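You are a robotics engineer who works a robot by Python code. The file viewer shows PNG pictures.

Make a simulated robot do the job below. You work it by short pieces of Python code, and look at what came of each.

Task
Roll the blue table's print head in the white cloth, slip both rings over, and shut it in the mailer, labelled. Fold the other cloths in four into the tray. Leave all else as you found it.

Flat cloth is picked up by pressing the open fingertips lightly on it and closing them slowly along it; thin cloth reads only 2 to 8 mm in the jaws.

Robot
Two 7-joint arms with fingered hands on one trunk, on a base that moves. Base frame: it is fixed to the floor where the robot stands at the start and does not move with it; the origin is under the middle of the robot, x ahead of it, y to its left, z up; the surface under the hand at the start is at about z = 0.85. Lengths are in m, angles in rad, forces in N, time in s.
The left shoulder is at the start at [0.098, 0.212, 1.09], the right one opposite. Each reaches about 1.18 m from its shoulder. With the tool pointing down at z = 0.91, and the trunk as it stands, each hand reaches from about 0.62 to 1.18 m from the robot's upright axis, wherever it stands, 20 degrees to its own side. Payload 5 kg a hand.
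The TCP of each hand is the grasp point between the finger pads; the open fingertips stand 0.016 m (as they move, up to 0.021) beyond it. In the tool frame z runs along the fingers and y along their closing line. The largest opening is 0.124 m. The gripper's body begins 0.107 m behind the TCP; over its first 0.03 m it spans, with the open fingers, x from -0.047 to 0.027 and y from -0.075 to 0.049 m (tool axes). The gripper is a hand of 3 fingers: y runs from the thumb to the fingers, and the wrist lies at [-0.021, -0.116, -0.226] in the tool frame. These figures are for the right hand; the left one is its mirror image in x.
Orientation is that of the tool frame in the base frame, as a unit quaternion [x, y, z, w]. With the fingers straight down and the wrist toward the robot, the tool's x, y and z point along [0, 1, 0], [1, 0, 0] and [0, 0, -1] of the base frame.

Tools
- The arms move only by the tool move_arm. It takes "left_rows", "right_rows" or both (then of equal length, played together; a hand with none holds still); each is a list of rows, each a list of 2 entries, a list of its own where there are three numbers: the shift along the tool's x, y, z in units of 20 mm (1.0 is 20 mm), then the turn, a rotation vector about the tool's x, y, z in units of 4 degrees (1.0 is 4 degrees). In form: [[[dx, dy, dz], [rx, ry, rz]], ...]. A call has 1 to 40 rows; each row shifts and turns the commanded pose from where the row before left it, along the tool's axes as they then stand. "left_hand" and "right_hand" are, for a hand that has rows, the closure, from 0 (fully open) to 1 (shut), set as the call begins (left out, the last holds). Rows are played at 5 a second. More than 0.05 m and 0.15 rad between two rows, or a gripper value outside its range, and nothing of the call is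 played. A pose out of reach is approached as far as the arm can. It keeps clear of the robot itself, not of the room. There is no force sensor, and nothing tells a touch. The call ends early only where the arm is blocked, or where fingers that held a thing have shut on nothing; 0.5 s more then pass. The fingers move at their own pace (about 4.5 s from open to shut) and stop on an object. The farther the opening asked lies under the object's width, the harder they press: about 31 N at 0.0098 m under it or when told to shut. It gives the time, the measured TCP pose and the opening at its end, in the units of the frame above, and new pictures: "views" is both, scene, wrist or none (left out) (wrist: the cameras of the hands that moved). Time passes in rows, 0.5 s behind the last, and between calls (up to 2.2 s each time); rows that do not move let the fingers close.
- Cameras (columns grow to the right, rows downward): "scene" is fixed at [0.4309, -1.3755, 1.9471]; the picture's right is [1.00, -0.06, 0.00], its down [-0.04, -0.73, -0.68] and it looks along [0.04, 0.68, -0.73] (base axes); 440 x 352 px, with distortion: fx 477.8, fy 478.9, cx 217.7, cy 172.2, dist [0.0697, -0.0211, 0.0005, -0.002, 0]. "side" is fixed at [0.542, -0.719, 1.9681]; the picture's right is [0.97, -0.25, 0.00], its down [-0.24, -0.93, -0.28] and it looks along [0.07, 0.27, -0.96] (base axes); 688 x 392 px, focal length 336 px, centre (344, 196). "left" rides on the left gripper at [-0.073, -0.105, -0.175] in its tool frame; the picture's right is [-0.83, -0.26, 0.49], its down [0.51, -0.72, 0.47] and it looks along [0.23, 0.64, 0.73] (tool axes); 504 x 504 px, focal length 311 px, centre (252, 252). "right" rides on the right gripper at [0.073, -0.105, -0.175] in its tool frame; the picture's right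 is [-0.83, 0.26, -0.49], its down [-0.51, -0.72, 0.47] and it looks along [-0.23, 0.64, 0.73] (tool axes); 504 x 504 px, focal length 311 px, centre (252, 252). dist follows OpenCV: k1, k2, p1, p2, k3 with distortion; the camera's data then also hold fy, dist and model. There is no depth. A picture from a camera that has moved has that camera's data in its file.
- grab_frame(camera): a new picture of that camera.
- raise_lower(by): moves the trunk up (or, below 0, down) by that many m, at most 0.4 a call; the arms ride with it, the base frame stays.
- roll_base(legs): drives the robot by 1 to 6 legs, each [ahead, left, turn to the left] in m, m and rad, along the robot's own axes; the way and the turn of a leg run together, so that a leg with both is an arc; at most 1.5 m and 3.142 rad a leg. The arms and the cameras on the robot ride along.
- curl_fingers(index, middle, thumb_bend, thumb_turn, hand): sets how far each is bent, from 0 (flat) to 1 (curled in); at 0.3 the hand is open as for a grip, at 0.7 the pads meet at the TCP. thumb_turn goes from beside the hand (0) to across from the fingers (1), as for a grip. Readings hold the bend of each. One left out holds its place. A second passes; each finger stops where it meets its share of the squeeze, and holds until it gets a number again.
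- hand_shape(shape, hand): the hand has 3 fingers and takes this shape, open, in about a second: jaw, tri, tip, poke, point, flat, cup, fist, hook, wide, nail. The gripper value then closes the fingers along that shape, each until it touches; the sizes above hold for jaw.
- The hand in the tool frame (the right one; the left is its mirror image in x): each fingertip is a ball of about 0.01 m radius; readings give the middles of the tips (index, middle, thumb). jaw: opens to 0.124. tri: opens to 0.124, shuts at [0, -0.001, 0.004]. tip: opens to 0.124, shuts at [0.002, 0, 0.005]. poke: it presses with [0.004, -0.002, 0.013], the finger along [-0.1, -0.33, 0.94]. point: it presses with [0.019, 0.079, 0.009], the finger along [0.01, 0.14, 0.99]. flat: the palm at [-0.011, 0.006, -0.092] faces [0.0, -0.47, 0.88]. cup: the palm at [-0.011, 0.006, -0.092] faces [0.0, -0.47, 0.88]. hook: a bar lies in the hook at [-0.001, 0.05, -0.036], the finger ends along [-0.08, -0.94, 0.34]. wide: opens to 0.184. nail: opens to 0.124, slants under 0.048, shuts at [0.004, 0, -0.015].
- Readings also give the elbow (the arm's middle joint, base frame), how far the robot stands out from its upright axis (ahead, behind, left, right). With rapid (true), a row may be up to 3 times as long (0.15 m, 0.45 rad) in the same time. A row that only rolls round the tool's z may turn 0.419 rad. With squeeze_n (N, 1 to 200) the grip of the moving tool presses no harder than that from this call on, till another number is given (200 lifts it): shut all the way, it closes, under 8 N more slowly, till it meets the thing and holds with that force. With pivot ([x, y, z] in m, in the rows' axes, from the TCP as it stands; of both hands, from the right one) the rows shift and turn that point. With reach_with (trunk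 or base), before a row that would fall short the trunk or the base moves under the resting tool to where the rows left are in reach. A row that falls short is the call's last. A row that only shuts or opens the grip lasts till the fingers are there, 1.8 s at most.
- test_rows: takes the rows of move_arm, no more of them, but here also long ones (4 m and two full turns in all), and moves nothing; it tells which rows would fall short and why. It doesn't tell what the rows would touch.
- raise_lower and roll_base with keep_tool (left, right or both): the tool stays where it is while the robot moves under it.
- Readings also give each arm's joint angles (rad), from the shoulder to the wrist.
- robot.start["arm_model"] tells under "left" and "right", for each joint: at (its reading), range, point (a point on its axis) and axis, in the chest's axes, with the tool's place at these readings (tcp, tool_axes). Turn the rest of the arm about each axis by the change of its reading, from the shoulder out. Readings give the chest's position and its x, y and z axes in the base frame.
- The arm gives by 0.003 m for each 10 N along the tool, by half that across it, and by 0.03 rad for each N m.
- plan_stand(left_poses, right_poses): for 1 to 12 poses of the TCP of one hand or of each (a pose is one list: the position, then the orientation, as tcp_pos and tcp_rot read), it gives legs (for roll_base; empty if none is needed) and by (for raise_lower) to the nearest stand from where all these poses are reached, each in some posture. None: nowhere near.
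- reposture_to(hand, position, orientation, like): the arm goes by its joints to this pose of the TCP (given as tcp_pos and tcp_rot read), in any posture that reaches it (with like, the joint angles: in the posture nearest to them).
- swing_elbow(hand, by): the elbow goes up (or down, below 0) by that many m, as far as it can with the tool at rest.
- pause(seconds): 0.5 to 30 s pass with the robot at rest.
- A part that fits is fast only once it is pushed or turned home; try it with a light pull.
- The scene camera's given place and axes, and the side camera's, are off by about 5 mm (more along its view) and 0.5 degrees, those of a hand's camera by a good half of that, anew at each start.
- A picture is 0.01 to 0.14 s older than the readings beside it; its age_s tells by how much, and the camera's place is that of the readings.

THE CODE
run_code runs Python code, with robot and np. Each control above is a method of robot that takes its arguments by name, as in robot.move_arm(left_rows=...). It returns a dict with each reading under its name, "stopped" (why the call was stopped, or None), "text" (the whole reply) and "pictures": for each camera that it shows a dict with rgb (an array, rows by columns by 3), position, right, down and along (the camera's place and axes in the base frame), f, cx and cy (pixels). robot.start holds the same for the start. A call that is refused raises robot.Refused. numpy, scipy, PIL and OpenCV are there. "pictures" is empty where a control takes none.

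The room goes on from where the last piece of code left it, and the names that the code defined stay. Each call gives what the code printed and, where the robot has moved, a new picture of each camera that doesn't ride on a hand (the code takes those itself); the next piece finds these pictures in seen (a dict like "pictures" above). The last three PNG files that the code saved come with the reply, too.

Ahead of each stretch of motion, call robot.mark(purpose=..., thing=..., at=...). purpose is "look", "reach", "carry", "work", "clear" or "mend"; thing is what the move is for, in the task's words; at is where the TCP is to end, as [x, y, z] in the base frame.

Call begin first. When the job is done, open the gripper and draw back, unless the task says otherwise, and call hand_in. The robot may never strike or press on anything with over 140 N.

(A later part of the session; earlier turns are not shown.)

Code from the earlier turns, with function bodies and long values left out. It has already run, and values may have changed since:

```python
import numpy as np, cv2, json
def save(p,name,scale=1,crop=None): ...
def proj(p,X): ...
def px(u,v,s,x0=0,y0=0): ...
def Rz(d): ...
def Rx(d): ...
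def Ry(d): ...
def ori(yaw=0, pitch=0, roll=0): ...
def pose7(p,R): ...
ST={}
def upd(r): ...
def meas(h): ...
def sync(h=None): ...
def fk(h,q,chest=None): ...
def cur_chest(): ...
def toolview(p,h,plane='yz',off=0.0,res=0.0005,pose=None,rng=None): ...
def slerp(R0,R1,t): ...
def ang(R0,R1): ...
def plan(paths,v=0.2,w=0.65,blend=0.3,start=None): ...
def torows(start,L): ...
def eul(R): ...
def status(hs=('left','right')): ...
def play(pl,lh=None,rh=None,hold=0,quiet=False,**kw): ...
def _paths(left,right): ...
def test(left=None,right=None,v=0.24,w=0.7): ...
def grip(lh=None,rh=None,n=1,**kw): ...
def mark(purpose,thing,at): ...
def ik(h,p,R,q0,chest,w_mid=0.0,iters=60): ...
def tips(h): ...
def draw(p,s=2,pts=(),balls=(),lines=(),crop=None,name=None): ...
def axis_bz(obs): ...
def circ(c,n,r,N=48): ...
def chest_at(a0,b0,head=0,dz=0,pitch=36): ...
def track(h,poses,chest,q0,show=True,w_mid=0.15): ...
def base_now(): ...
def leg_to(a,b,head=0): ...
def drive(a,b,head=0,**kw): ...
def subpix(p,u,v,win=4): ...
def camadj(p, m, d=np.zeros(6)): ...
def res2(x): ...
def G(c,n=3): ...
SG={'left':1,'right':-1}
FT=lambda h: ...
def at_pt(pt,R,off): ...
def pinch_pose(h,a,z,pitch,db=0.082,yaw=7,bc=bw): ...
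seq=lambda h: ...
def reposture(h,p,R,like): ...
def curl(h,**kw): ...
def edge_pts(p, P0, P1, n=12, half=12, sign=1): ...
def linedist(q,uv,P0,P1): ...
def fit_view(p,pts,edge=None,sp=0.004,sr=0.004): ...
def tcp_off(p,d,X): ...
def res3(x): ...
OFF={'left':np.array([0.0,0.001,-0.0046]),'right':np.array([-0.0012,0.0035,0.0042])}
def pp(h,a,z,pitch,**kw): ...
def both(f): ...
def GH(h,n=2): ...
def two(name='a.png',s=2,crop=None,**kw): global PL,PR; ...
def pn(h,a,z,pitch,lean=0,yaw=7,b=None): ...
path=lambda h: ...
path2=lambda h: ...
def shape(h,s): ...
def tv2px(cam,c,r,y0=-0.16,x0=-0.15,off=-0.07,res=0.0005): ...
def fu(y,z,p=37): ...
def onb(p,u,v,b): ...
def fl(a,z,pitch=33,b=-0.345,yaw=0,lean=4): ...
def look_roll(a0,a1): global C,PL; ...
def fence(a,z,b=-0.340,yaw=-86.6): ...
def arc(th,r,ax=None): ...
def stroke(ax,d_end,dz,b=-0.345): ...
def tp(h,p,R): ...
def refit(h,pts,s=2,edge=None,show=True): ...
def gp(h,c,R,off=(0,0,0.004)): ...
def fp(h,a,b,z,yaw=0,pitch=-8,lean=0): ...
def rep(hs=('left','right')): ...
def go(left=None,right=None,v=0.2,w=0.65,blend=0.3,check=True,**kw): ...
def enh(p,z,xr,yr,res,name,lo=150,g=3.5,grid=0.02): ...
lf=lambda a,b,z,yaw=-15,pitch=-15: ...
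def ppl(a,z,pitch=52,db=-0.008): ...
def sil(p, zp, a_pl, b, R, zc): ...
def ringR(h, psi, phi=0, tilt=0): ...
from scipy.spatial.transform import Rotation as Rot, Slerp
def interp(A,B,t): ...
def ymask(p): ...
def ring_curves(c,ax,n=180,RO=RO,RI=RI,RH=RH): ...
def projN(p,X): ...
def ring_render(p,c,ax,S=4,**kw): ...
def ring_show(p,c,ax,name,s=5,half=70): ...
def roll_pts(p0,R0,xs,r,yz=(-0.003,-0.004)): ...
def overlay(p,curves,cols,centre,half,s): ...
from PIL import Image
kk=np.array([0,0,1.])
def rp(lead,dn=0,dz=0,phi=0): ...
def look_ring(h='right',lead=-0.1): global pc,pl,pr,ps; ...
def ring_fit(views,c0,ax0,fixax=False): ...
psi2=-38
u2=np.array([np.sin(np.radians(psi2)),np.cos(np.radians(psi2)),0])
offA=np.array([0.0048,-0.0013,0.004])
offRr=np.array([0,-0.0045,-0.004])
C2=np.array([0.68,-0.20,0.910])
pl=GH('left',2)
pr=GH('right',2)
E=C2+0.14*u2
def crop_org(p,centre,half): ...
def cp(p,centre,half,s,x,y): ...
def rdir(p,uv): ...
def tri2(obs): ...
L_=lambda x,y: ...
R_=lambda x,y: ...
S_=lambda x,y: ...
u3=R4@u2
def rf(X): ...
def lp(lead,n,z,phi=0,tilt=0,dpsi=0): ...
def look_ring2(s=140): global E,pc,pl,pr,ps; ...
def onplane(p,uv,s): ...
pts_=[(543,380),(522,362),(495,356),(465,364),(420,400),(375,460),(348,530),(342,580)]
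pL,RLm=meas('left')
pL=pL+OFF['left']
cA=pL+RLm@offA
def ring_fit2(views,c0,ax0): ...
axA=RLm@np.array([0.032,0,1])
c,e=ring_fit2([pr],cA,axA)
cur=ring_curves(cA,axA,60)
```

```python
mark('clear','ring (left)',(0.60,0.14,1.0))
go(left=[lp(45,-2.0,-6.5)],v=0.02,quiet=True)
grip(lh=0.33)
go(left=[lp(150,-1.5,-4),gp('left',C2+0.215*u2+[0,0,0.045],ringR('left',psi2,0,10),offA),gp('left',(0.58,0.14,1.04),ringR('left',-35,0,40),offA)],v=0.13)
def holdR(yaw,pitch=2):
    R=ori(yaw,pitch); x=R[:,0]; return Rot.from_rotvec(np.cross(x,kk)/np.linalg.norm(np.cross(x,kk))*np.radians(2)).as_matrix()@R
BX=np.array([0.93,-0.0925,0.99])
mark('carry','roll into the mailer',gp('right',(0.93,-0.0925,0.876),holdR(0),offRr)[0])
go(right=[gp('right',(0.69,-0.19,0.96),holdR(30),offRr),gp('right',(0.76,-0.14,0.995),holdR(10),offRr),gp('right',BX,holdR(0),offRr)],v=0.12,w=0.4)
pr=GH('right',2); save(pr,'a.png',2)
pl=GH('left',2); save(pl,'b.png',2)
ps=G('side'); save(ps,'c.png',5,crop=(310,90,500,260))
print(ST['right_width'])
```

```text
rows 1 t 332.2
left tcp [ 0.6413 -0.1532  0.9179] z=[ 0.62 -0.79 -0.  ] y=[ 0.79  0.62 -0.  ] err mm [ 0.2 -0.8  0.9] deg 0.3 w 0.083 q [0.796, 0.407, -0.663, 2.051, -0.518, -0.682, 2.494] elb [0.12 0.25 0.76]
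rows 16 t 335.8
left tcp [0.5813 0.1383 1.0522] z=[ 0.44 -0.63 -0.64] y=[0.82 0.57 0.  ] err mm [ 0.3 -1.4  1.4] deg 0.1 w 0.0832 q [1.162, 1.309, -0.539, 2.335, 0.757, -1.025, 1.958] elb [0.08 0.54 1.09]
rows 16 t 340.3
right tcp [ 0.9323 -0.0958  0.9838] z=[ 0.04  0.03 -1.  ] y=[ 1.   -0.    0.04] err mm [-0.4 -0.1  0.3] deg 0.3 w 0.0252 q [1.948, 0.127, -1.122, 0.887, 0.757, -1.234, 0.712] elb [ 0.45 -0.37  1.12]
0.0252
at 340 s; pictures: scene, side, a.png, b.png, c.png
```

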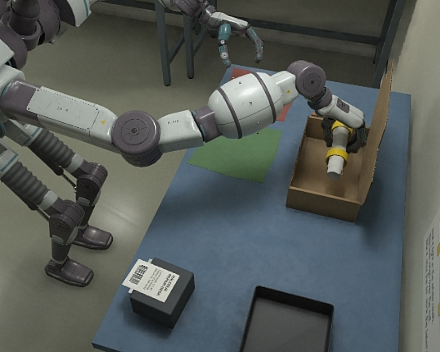

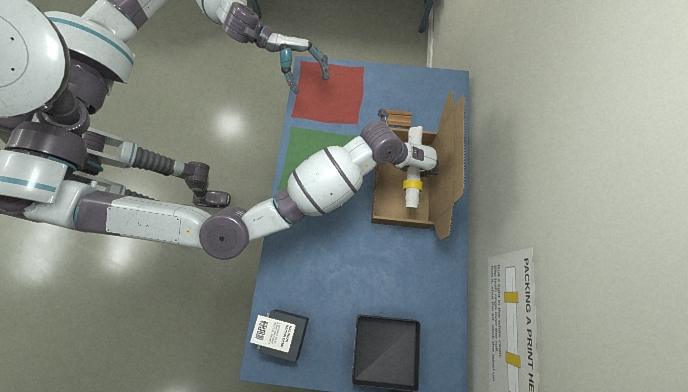

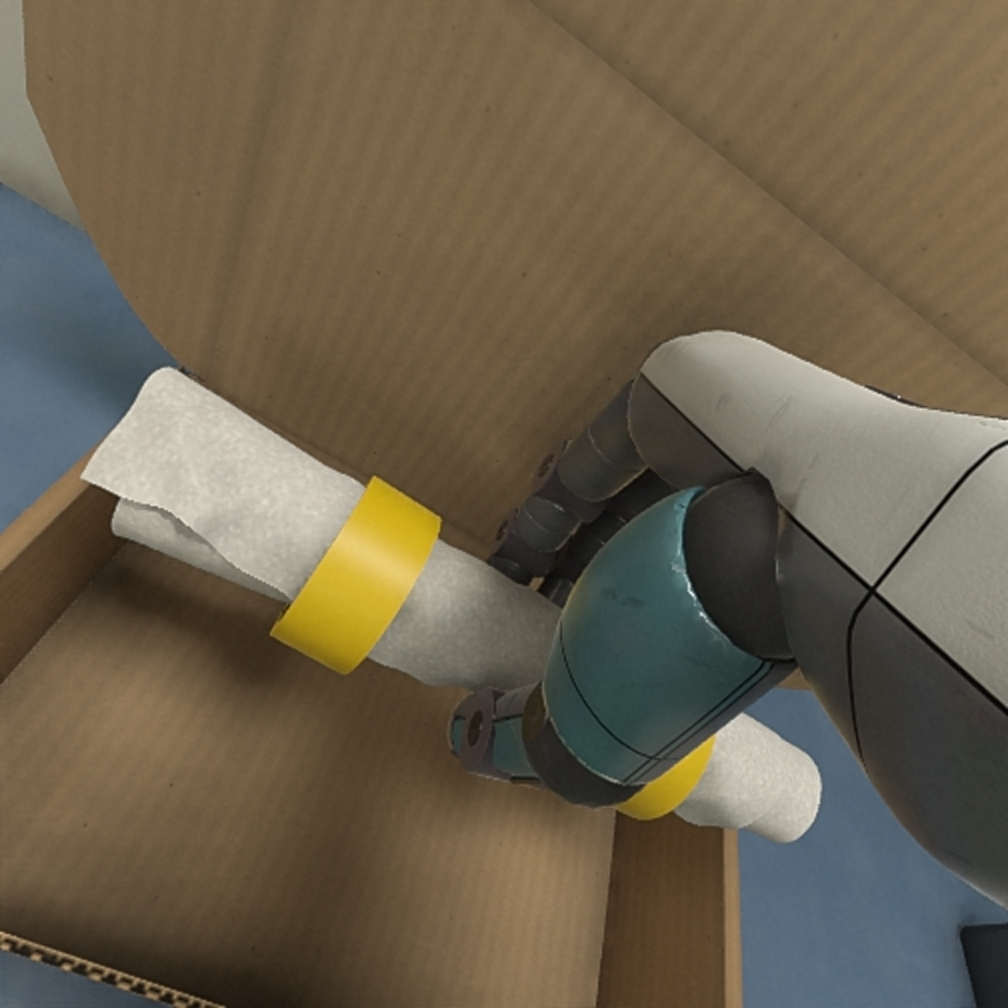

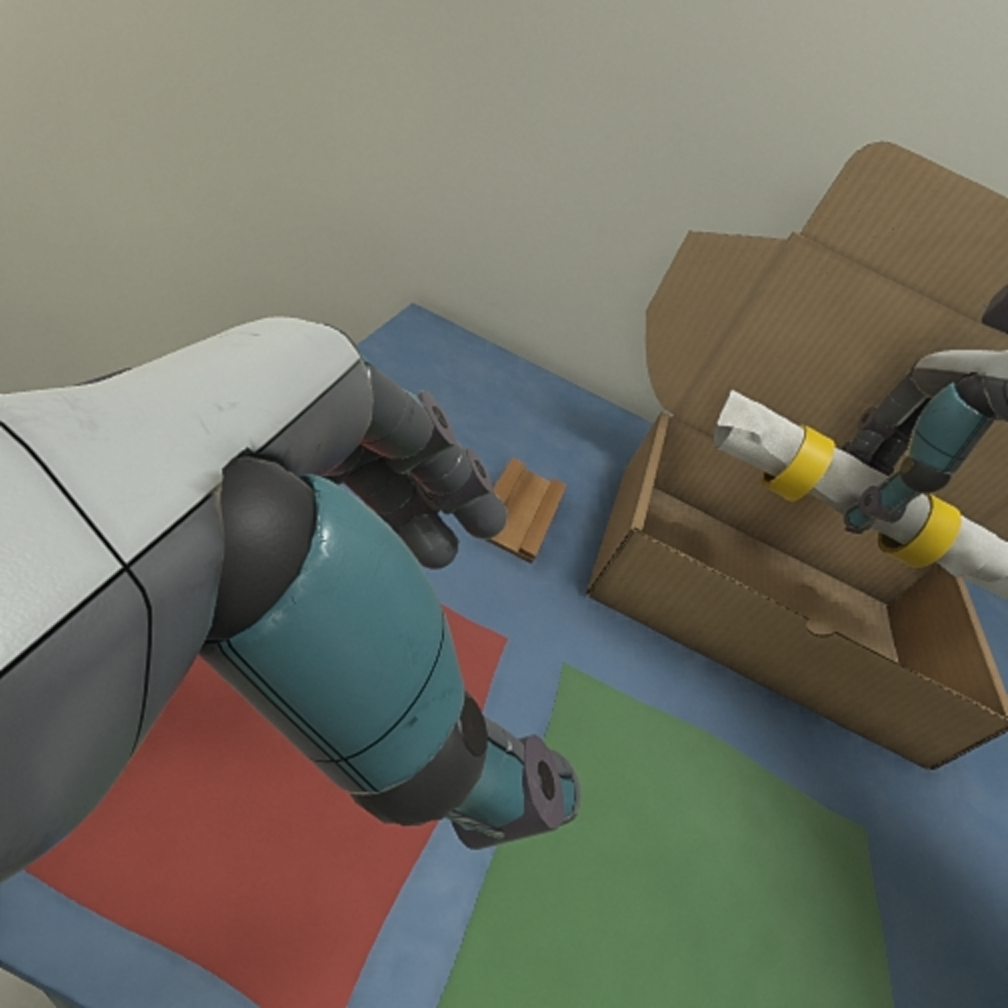

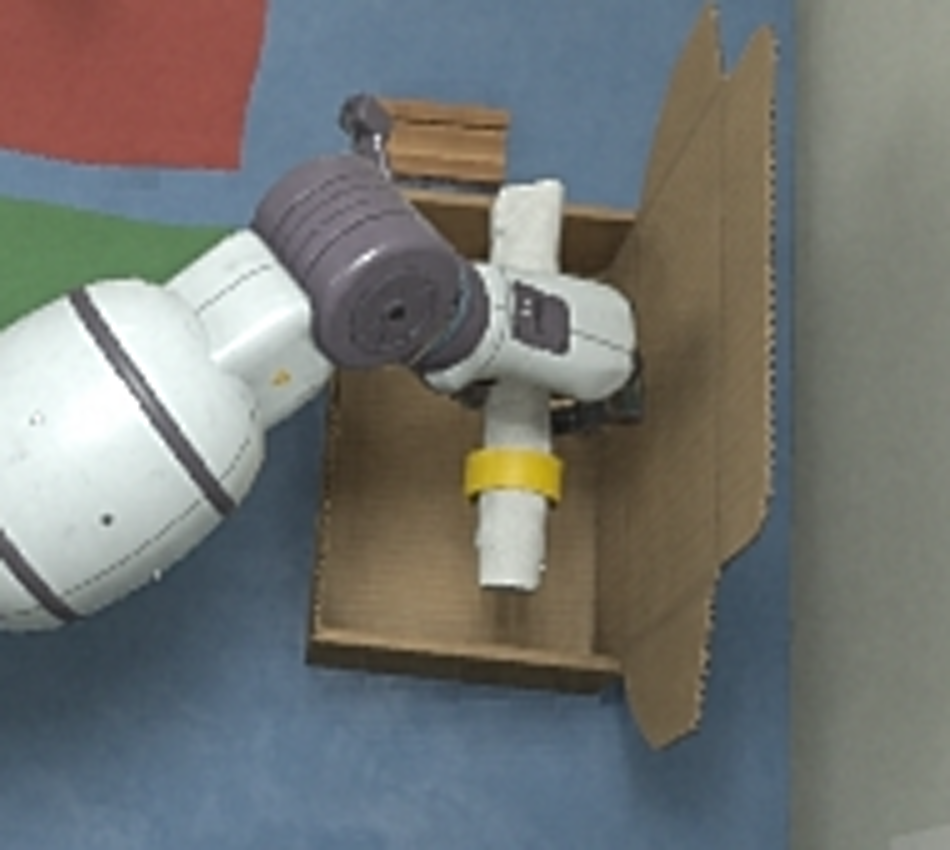

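```python
enh(ps,0.99,(0.86,1.02),(-0.28,0.10),0.0003,'a.png',lo=30,g=1.3,grid=0.02)
enh(ps,0.935,(0.80,1.04),(-0.28,0.10),0.0003,'b.png',lo=20,g=1.6,grid=0.02)
cur=[np.array([[a,b,0.935] for a in np.linspace(0.826,1.013,20)]) for b in (-0.239,0.060)]+[np.array([[a,b,0.851] for a in np.linspace(0.826,1.013,20)]) for b in (-0.239,0.060)]+[np.array([[a,b,0.935] for b in np.linspace(-0.239,0.06,30)]) for a in (0.825,1.014)]
Image.fromarray(overlay(pr,cur,[(255,0,0)]*2+[(0,255,255)]*2+[(0,255,0)]*2,BX,252,2)).save('c.png')
```

```text
at 340 s; pictures: a.png, b.png, c.png
```

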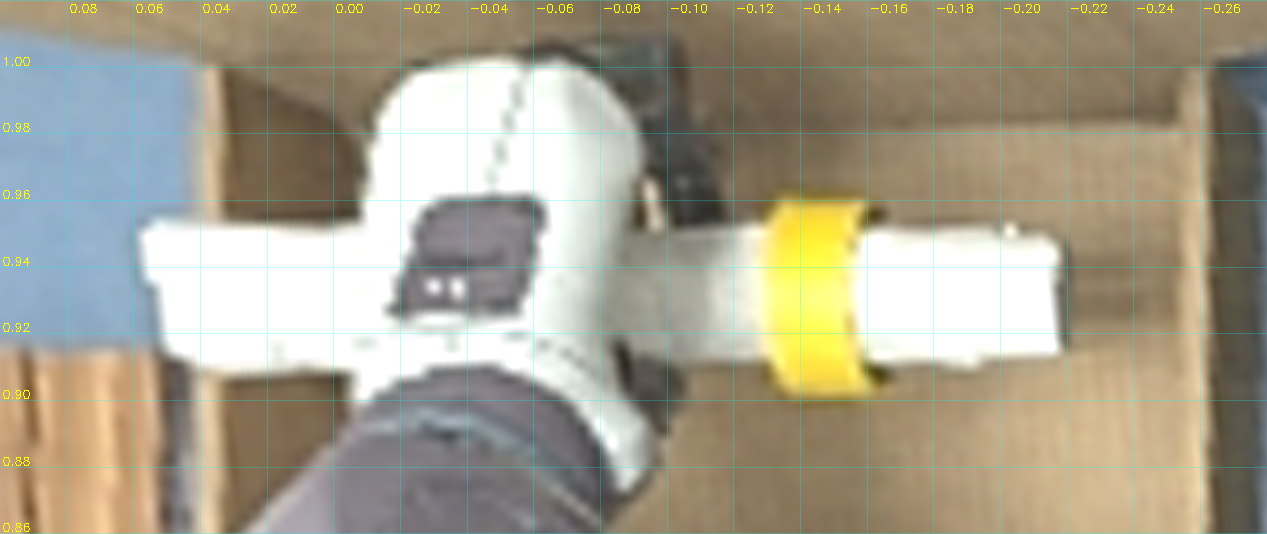

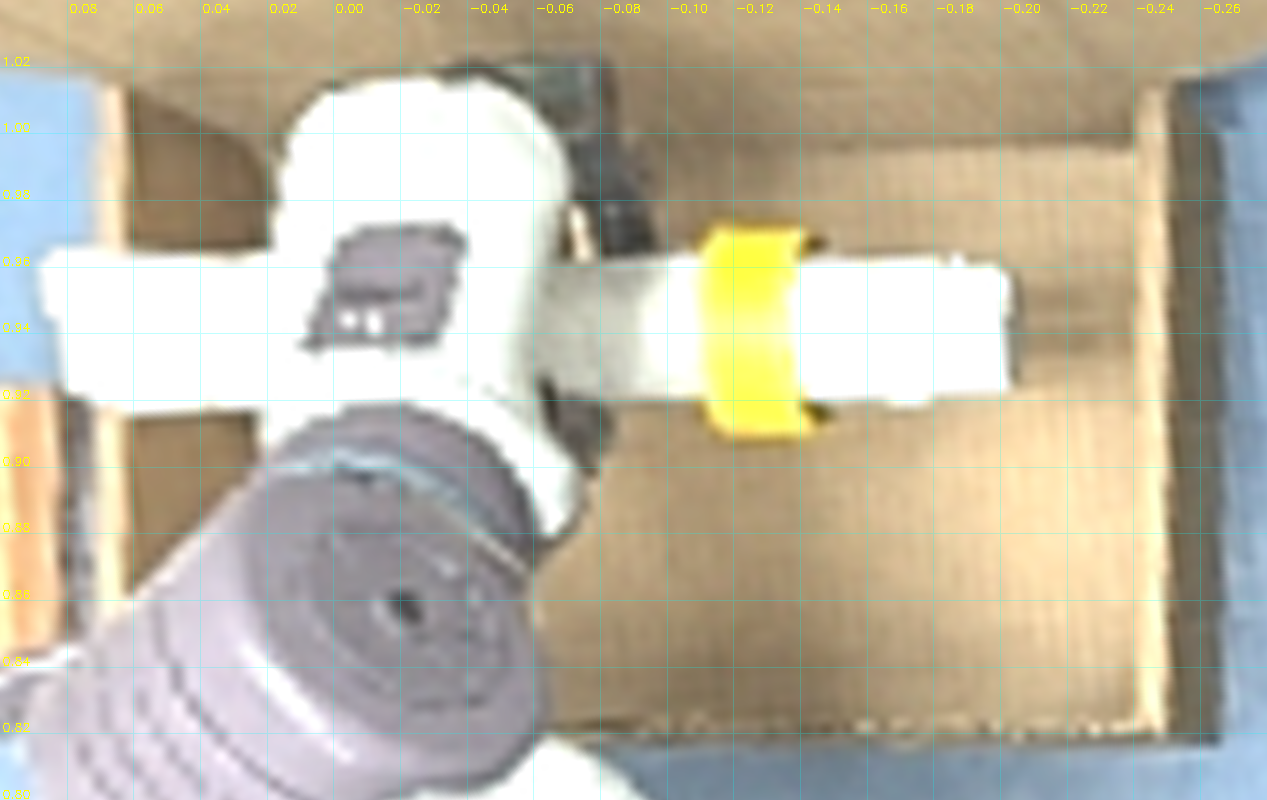

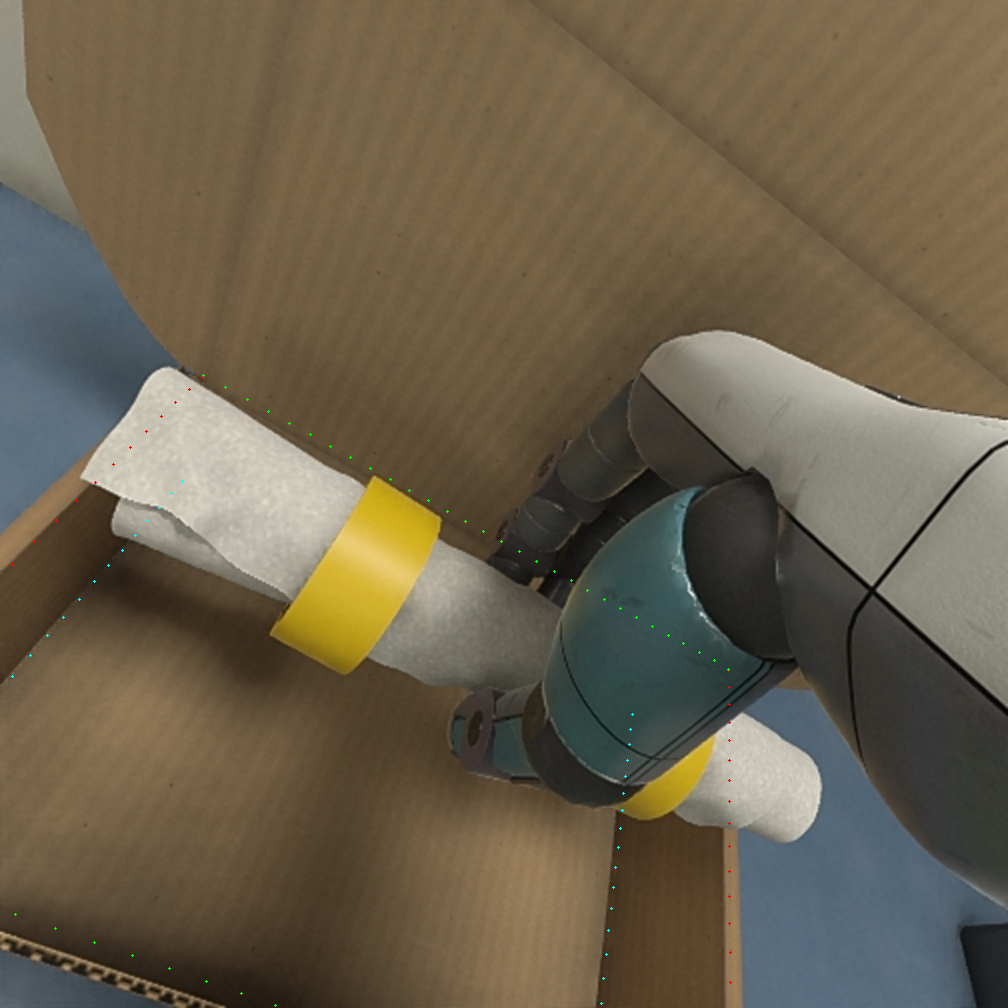

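```python
go(right=[gp('right',(0.929,-0.0995,0.96),holdR(0),offRr),gp('right',(0.928,-0.0995,0.895),holdR(0),offRr)],v=0.07,quiet=True)
go(right=[gp('right',(0.928,-0.0995,0.877),holdR(0),offRr)],v=0.025)
pr=GH('right',2); save(pr,'a.png',2)
ps=G('side'); save(ps,'c.png',5,crop=(310,90,500,260))
print(ST['right_width'])
```

```text
rows 6 t 344.1
right tcp [ 0.9302 -0.103   0.8713] z=[ 0.04  0.03 -1.  ] y=[ 1.   -0.    0.04] err mm [-0.4 -0.2  0.8] deg 0.3 w 0.0252 q [1.829, 0.141, -1.159, 0.88, 0.698, -1.114, 0.75] elb [ 0.44 -0.37  1.07]
0.0252
at 344 s; pictures: scene, side, a.png, c.png
```

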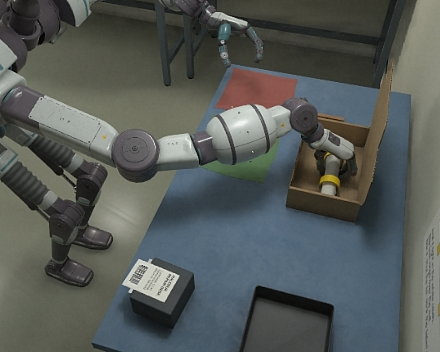

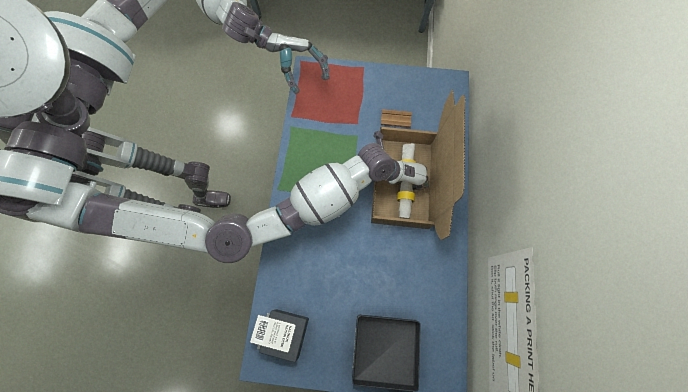

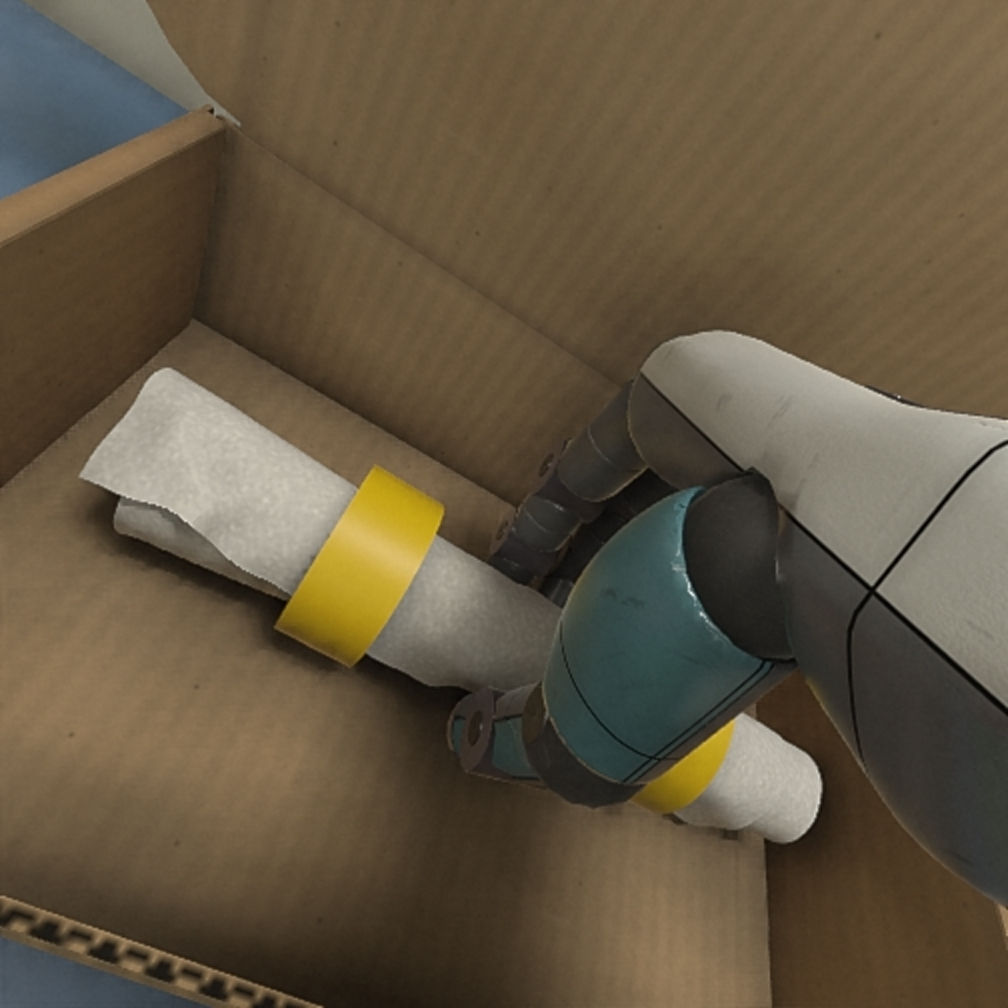

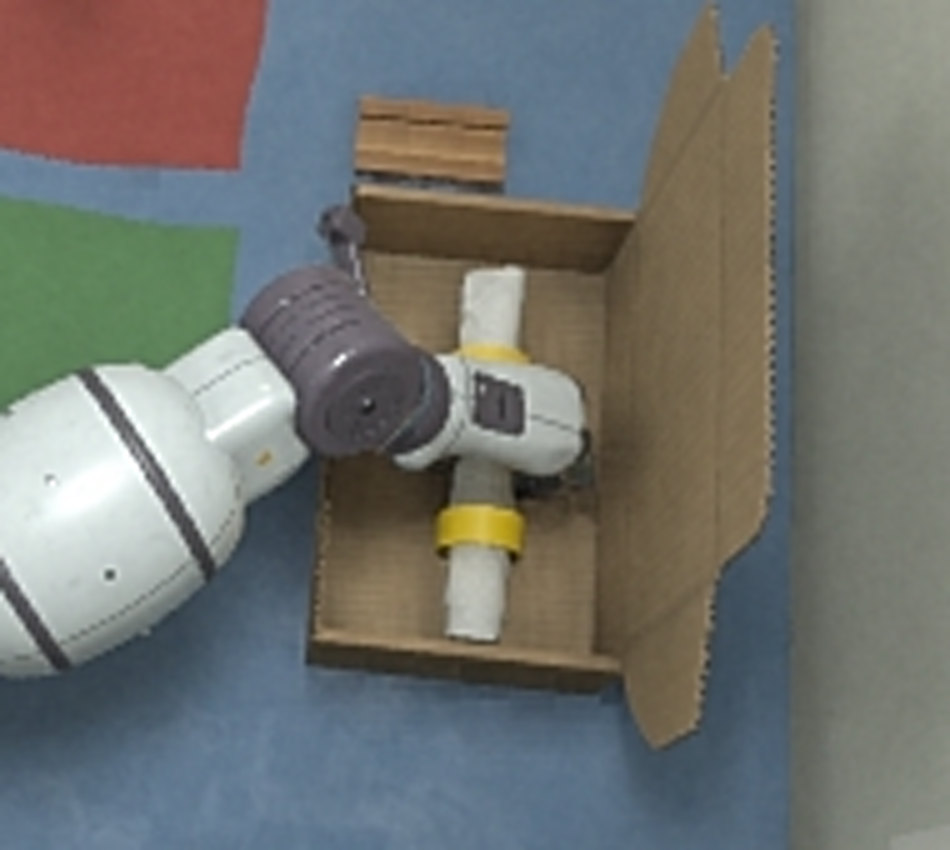

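```python
mark('clear','roll in the mailer',(0.78,-0.33,1.05))
grip(rh=0.55)
go(right=[gp('right',(0.928,-0.0995,0.93),holdR(0),offRr),gp('right',(0.915,-0.11,1.0),ori(0,5)),gp('right',(0.80,-0.30,1.05),ori(12,25))],v=0.14)
pr=GH('right',3); save(pr,'a.png',2)
pl=GH('left',3); save(pl,'b.png',2)
ps=G('side',4); pc=G('scene',4); save(ps,'c.png',6,crop=(340,80,490,250))
```

```text
rows 1 t 345.2
right tcp [ 0.9304 -0.1032  0.8711] z=[ 0.04  0.03 -1.  ] y=[ 1.   -0.    0.04] err mm [-0.2 -0.4  0.6] deg 0.3 w 0.0556 q [1.829, 0.14, -1.159, 0.876, 0.698, -1.112, 0.749] elb [ 0.44 -0.37  1.07]
rows 15 t 349.4
right tcp [ 0.7964 -0.3036  1.051 ] z=[ 0.41  0.08 -0.91] y=[0.89 0.19 0.42] err mm [0.  0.1 0.1] deg 0.3 w 0.056 q [1.749, 0.813, -1.031, 1.787, 0.689, -1.028, 0.752] elb [ 0.31 -0.67  1.08]
at 349 s; pictures: scene, side, a.png, b.png, c.png
```

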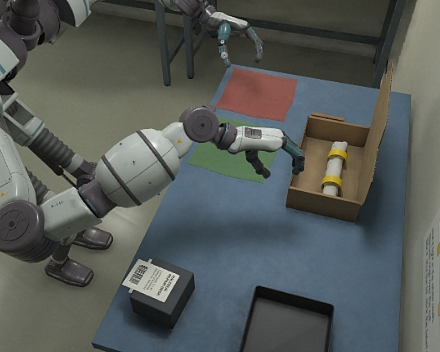

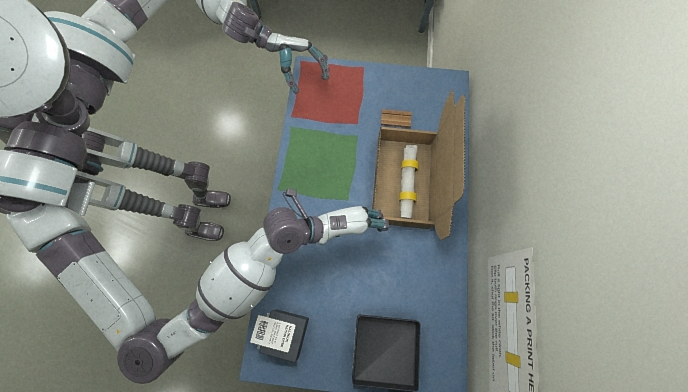

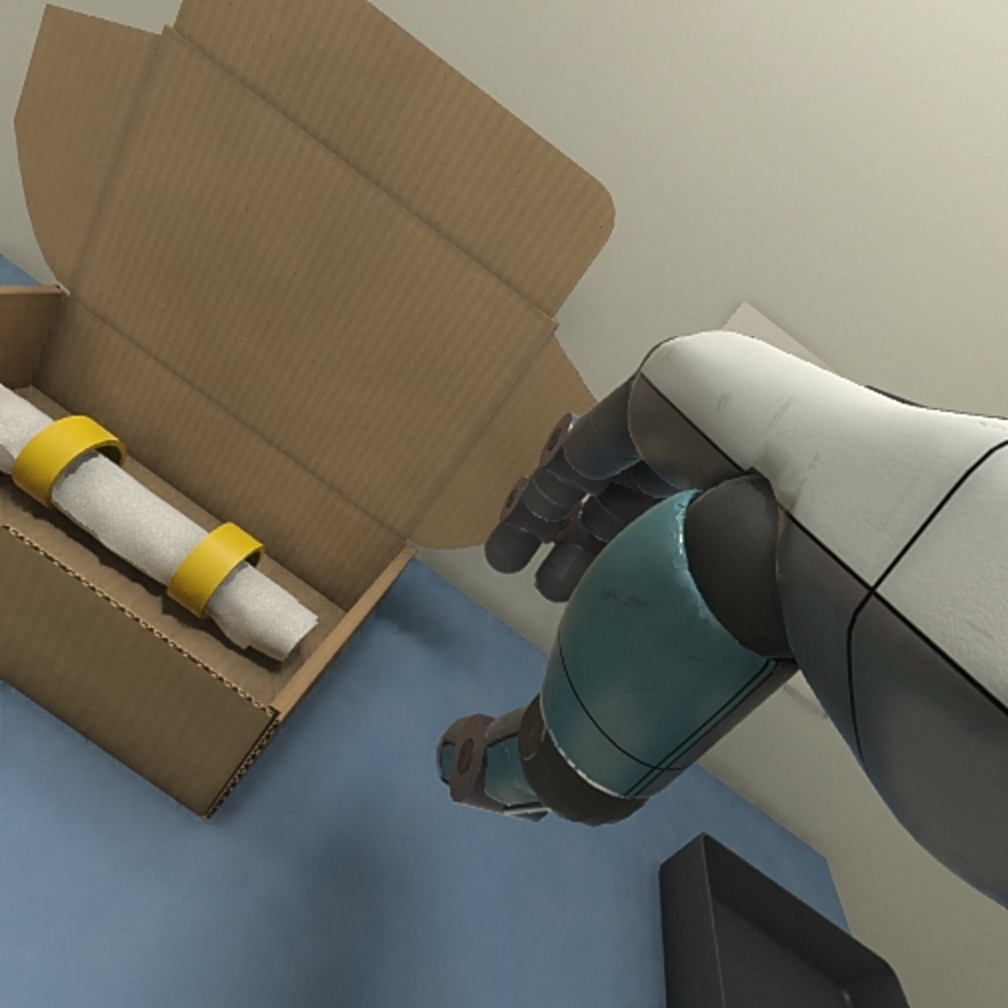

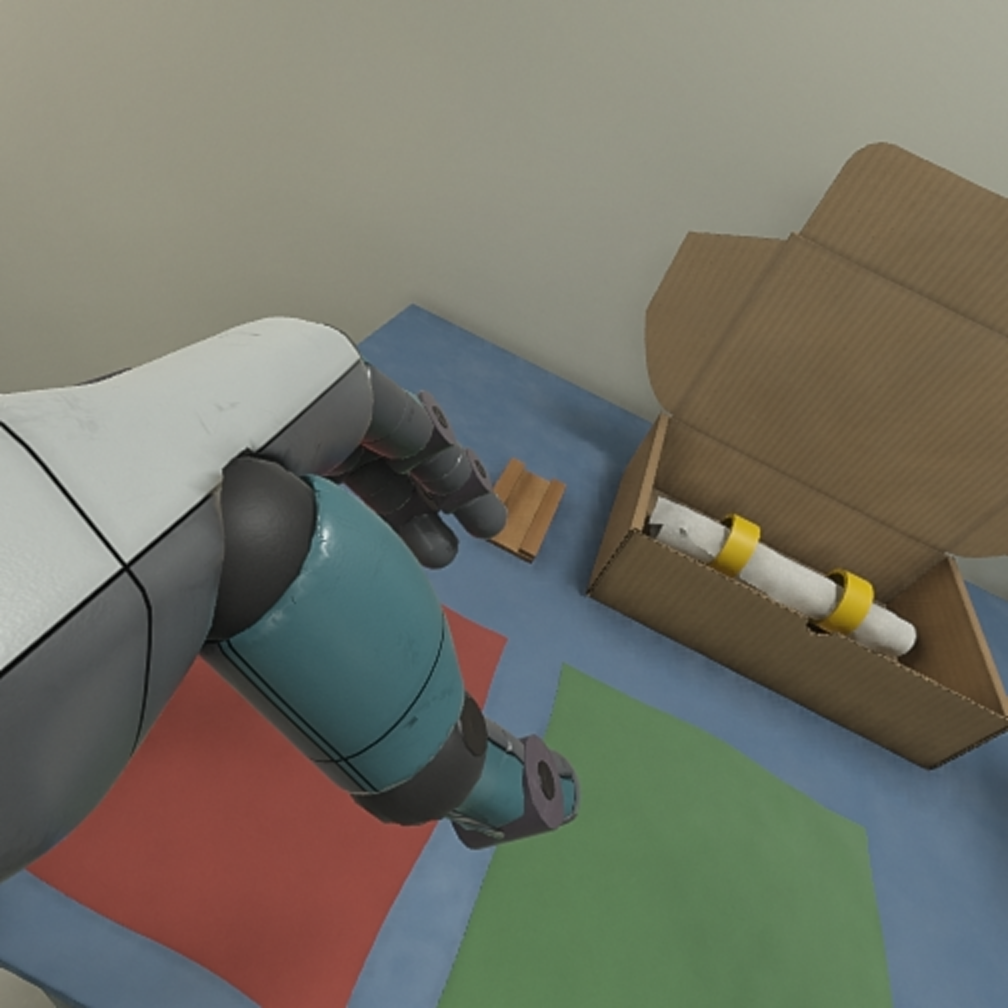

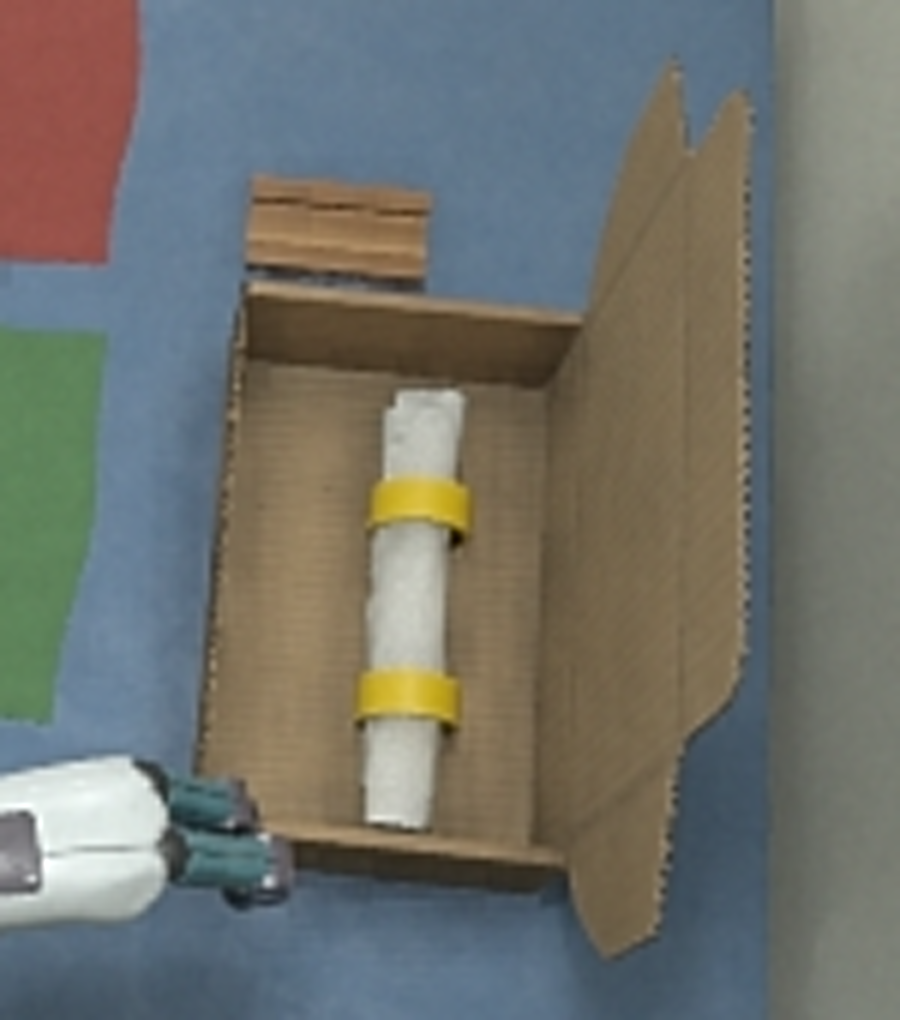

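```python
from scipy.optimize import least_squares
Lx=lambda x,y:(pl,px(x,y,2)); Rx_=lambda x,y:(pr,px(x,y,2)); Sx=lambda x,y:(ps,px(x,y,6,340,80))
print(px(100,100,2))
feat=dict(wLtip=[Lx(689,232),Rx_(48,4),Sx(676,58)],wLlow=[Lx(647,308),Rx_(15,120)],crL=[Lx(794,233),Rx_(166,26),Sx(692,155)],hingeL=[Lx(670,412),Rx_(68,292)],crR=[Rx_(558,324),Sx(686,745)],hingeR=[Lx(947,555),Rx_(408,543)])
for k,o in feat.items():
    X,e=tri2(o); print(k,np.round(X,4),e)
def onA(p,uv,a):
    d=rdir(p,uv); return p['position']+(a-p['position'][0])/d[0]*d
print('curveL',[np.round(onA(pl,px(*q,2),1.015)[1:],3) for q in [(689,232),(647,308),(645,340),(648,370),(657,398),(668,412)]])
print('curveR',[np.round(onA(pr,px(*q,2),1.015)[1:],3) for q in [(412,544),(445,549),(480,545),(556,335),(598,402),(556,318),(612,235),(613,205),(598,180)]])
```

```text
(49.75, 49.75)
wLtip [1.0171 0.1313 1.0902] [1.9, 0.8, 1.6]
wLlow [1.0143 0.1312 1.0174] [1.0, 1.0]
crL [1.0164 0.0567 1.1223] [1.3, 0.2, 1.3]
hingeL [1.0165 0.0627 0.9345] [1.5, 1.5]
crR [ 1.0186 -0.2361  1.1209] [3.0, 3.0]
hingeR [ 1.0144 -0.2408  0.931 ] [0.1, 0.1]
curveL [array([0.13, 1.09]), array([0.131, 1.018]), array([0.119, 0.991]), array([0.103, 0.966]), array([0.081, 0.944]), array([0.065, 0.936])]
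curveR [array([-0.244,  0.932]), array([-0.265,  0.945]), array([-0.284,  0.964]), array([-0.242,  1.114]), array([-0.288,  1.097]), array([-0.236,  1.123]), array([-0.235,  1.179]), array([-0.226,  1.192]), array([-0.211,  1.198])]
at 349 s; pictures: none, as the robot has not moved
```

```python
BOX=dict(a=1.016,z=0.933,bL=0.0575,bR=-0.2375,yaw=0.0,db=0.0)
WING=[(0.002,0.002),(0.023,0.011),(0.045,0.033),(0.061,0.058),(0.073,0.085),(0.073,0.157),(0.0,0.185)]
def lidP(th,h,d,b):
    t=np.radians(th); p=np.array([-h*np.sin(t)-d*np.cos(t),b+0.09,h*np.cos(t)-d*np.sin(t)])
    c,s=np.cos(np.radians(BOX['yaw'])),np.sin(np.radians(BOX['yaw']))
    return np.array([BOX['a']+c*p[0]-s*p[1],-0.09+BOX['db']+s*p[0]+c*p[1],BOX['z']+p[2]])
def wingP(side,th,phi,w,h,off=0):
    f=np.radians(phi); s=SG[side]; b0=BOX['bL'] if side=='left' else BOX['bR']
    return lidP(th,h,w*np.sin(f)-off*np.cos(f),b0+s*(w*np.cos(f)+off*np.sin(f)))
def flapP(th,chi,l,b,off=0):
    c=np.radians(chi); return lidP(th,0.19+l*np.cos(c)+off*np.sin(c),l*np.sin(c)-off*np.cos(c),b)
def dense(P,n=10):
    P=np.array(P); return np.vstack([np.linspace(P[i],P[i+1],n,endpoint=False) for i in range(len(P)-1)])
def lid_model(th,pL_,pR_,chi):
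    cur=[dense([wingP(s,th,f,w,h) for w,h in WING],6) for s,f in (('left',pL_),('right',pR_))]
    cur.append(dense([lidP(th,0,0,BOX['bL']),lidP(th,0.19,0,BOX['bL']),lidP(th,0.19,0,BOX['bR']),lidP(th,0,0,BOX['bR'])],16))
    cur.append(dense([flapP(th,chi,l,b) for l,b in ((0,0.054),(0.058,0.054),(0.072,0.046),(0.078,0.033),(0.078,-0.09),(0.078,-0.213),(0.072,-0.226),(0.058,-0.234),(0,-0.234))],5))
    cur.append(dense([lidP(90,h,0,b) for h,b in ((0,0.0706),(0.193,0.0706),(0.193,-0.249),(0,-0.249))],16))
    return cur
LC=[(255,0,0),(255,0,0),(0,255,255),(255,0,255),(0,255,0)]
def snap(n=2):
    global pl,pr,ps,pc
    pl=GH('left',n); pr=GH('right',n); ps=G('side',n); pc=G('scene',n)
def show_lid(th=None,pL_=0,pR_=0,chi=0):
    cur=lid_model(th,pL_,pR_,chi) if th is not None else []
    ctr=np.array([0.94,-0.09,1.0])
    def safe(p): return [X[[ (x-p['position'])@p['along']>0.03 for x in X]] for X in cur]
    def ov(p,half,s):
        cs=safe(p); keep=[(X,c) for X,c in zip(cs,LC) if len(X)]
        return overlay(p,[k[0] for k in keep],[k[1] for k in keep],ctr,half,s)
    Image.fromarray(np.hstack([ov(ps,90,5),ov(pc,90,5)])).save('a.png')
    Image.fromarray(ov(pl,252,2)).save('b.png'); Image.fromarray(ov(pr,252,2)).save('c.png')
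FG={'left':np.array([0.0035,0.0565,0.0045]),'right':np.array([-0.0035,0.0565,0.0045])}
def wpush(side,th,phi,w,h=0.112,off=0.011,psi_=15,tilt=8):
    R=ringR(side,-psi_*SG[side],0,tilt); return gp(side,wingP(side,th,phi,w,h,off),R,FG[side])
Wp={s:[wpush(s,0,0,0.14,off=-0.10,psi_=22,tilt=20),wpush(s,0,0,0.115,off=0.022),wpush(s,0,0,0.055,off=0.020),wpush(s,0,30,0.055),wpush(s,0,95,0.045),wpush(s,50,95,0.04)] for s in ('left','right')}
for s in Wp:
    track(s,Wp[s],cur_chest(),np.array(ST[s+'_joint angles']))
t=test(left=Wp['left'],right=Wp['right'])
show_lid(0,0,0,0)
```

```text
l [0.86 0.18 1.05] err 0.000 q [ 1.44  0.85 -0.64  1.41  1.45 -0.61  0.97] marg 1.10 j4 elb [0.25 0.43 1.  ] wr [0.67 0.34 1.11]
l [0.98 0.16 1.05] err 0.000 q [ 1.64  0.46 -0.4   0.72  1.82 -0.81  0.27] marg 0.68 j4 elb [0.38 0.28 1.02] wr [0.81 0.35 1.06]
l [0.98 0.1  1.05] err 0.000 q [ 1.59  0.43 -0.41  0.84  1.72 -0.74  0.4 ] marg 0.81 j4 elb [0.37 0.27 0.99] wr [0.81 0.29 1.06]
l [0.94 0.1  1.05] err 0.000 q [ 1.49  0.5  -0.42  1.05  1.66 -0.7   0.54] marg 0.90 j2 elb [0.34 0.3  0.96] wr [0.77 0.29 1.06]
l [0.91 0.05 1.05] err 0.000 q [ 1.43  0.52 -0.46  1.22  1.54 -0.63  0.72] marg 0.92 j2 elb [0.32 0.31 0.94] wr [0.74 0.24 1.06]
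l [0.85 0.05 0.98] err 0.000 q [ 1.22  0.57 -0.41  1.41  1.52 -0.57  0.74] marg 0.98 j2 elb [0.26 0.33 0.89] wr [0.68 0.24 0.99]
r [ 0.86 -0.36  1.05] err 0.000 q [ 1.45  0.79 -0.68  1.49  1.24 -0.59  1.18] marg 1.03 j4 elb [ 0.27 -0.66  0.99] wr [ 0.67 -0.52  1.1 ]
r [ 0.98 -0.35  1.05] err 0.000 q [ 1.59  0.43 -0.48  0.84  1.78 -0.7   0.38] marg 0.81 j4 elb [ 0.37 -0.53  0.99] wr [ 0.81 -0.53  1.06]
r [ 0.98 -0.29  1.05] err 0.000 q [ 1.57  0.4  -0.51  0.92  1.67 -0.63  0.5 ] marg 0.80 j2 elb [ 0.37 -0.51  0.98] wr [ 0.81 -0.47  1.06]
r [ 0.94 -0.28  1.05] err 0.000 q [ 1.49  0.47 -0.53  1.12  1.6  -0.59  0.66] marg 0.87 j2 elb [ 0.34 -0.54  0.96] wr [ 0.77 -0.47  1.06]
r [ 0.91 -0.24  1.05] err 0.000 q [ 1.45  0.49 -0.59  1.26  1.45 -0.52  0.87] marg 0.89 j2 elb [ 0.33 -0.55  0.94] wr [ 0.74 -0.43  1.06]
r [ 0.85 -0.24  0.98] err 0.000 q [ 1.27  0.56 -0.58  1.45  1.39 -0.44  0.92] marg 0.96 j2 elb [ 0.27 -0.58  0.89] wr [ 0.68 -0.43  0.99]
test(17 rows, step 1): every row is in reach
left fingertips at the last pose, as now bent (base frame): [[0.863, -0.257, 0.991], [0.864, -0.254, 0.967], [0.76, -0.245, 0.983]]
right fingertips at the last pose, as now bent (base frame): [[0.744, -0.535, 0.983], [0.742, -0.538, 0.959], [0.68, -0.492, 0.975]]
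at 349 s; pictures: scene, side, a.png, b.png, c.png
```

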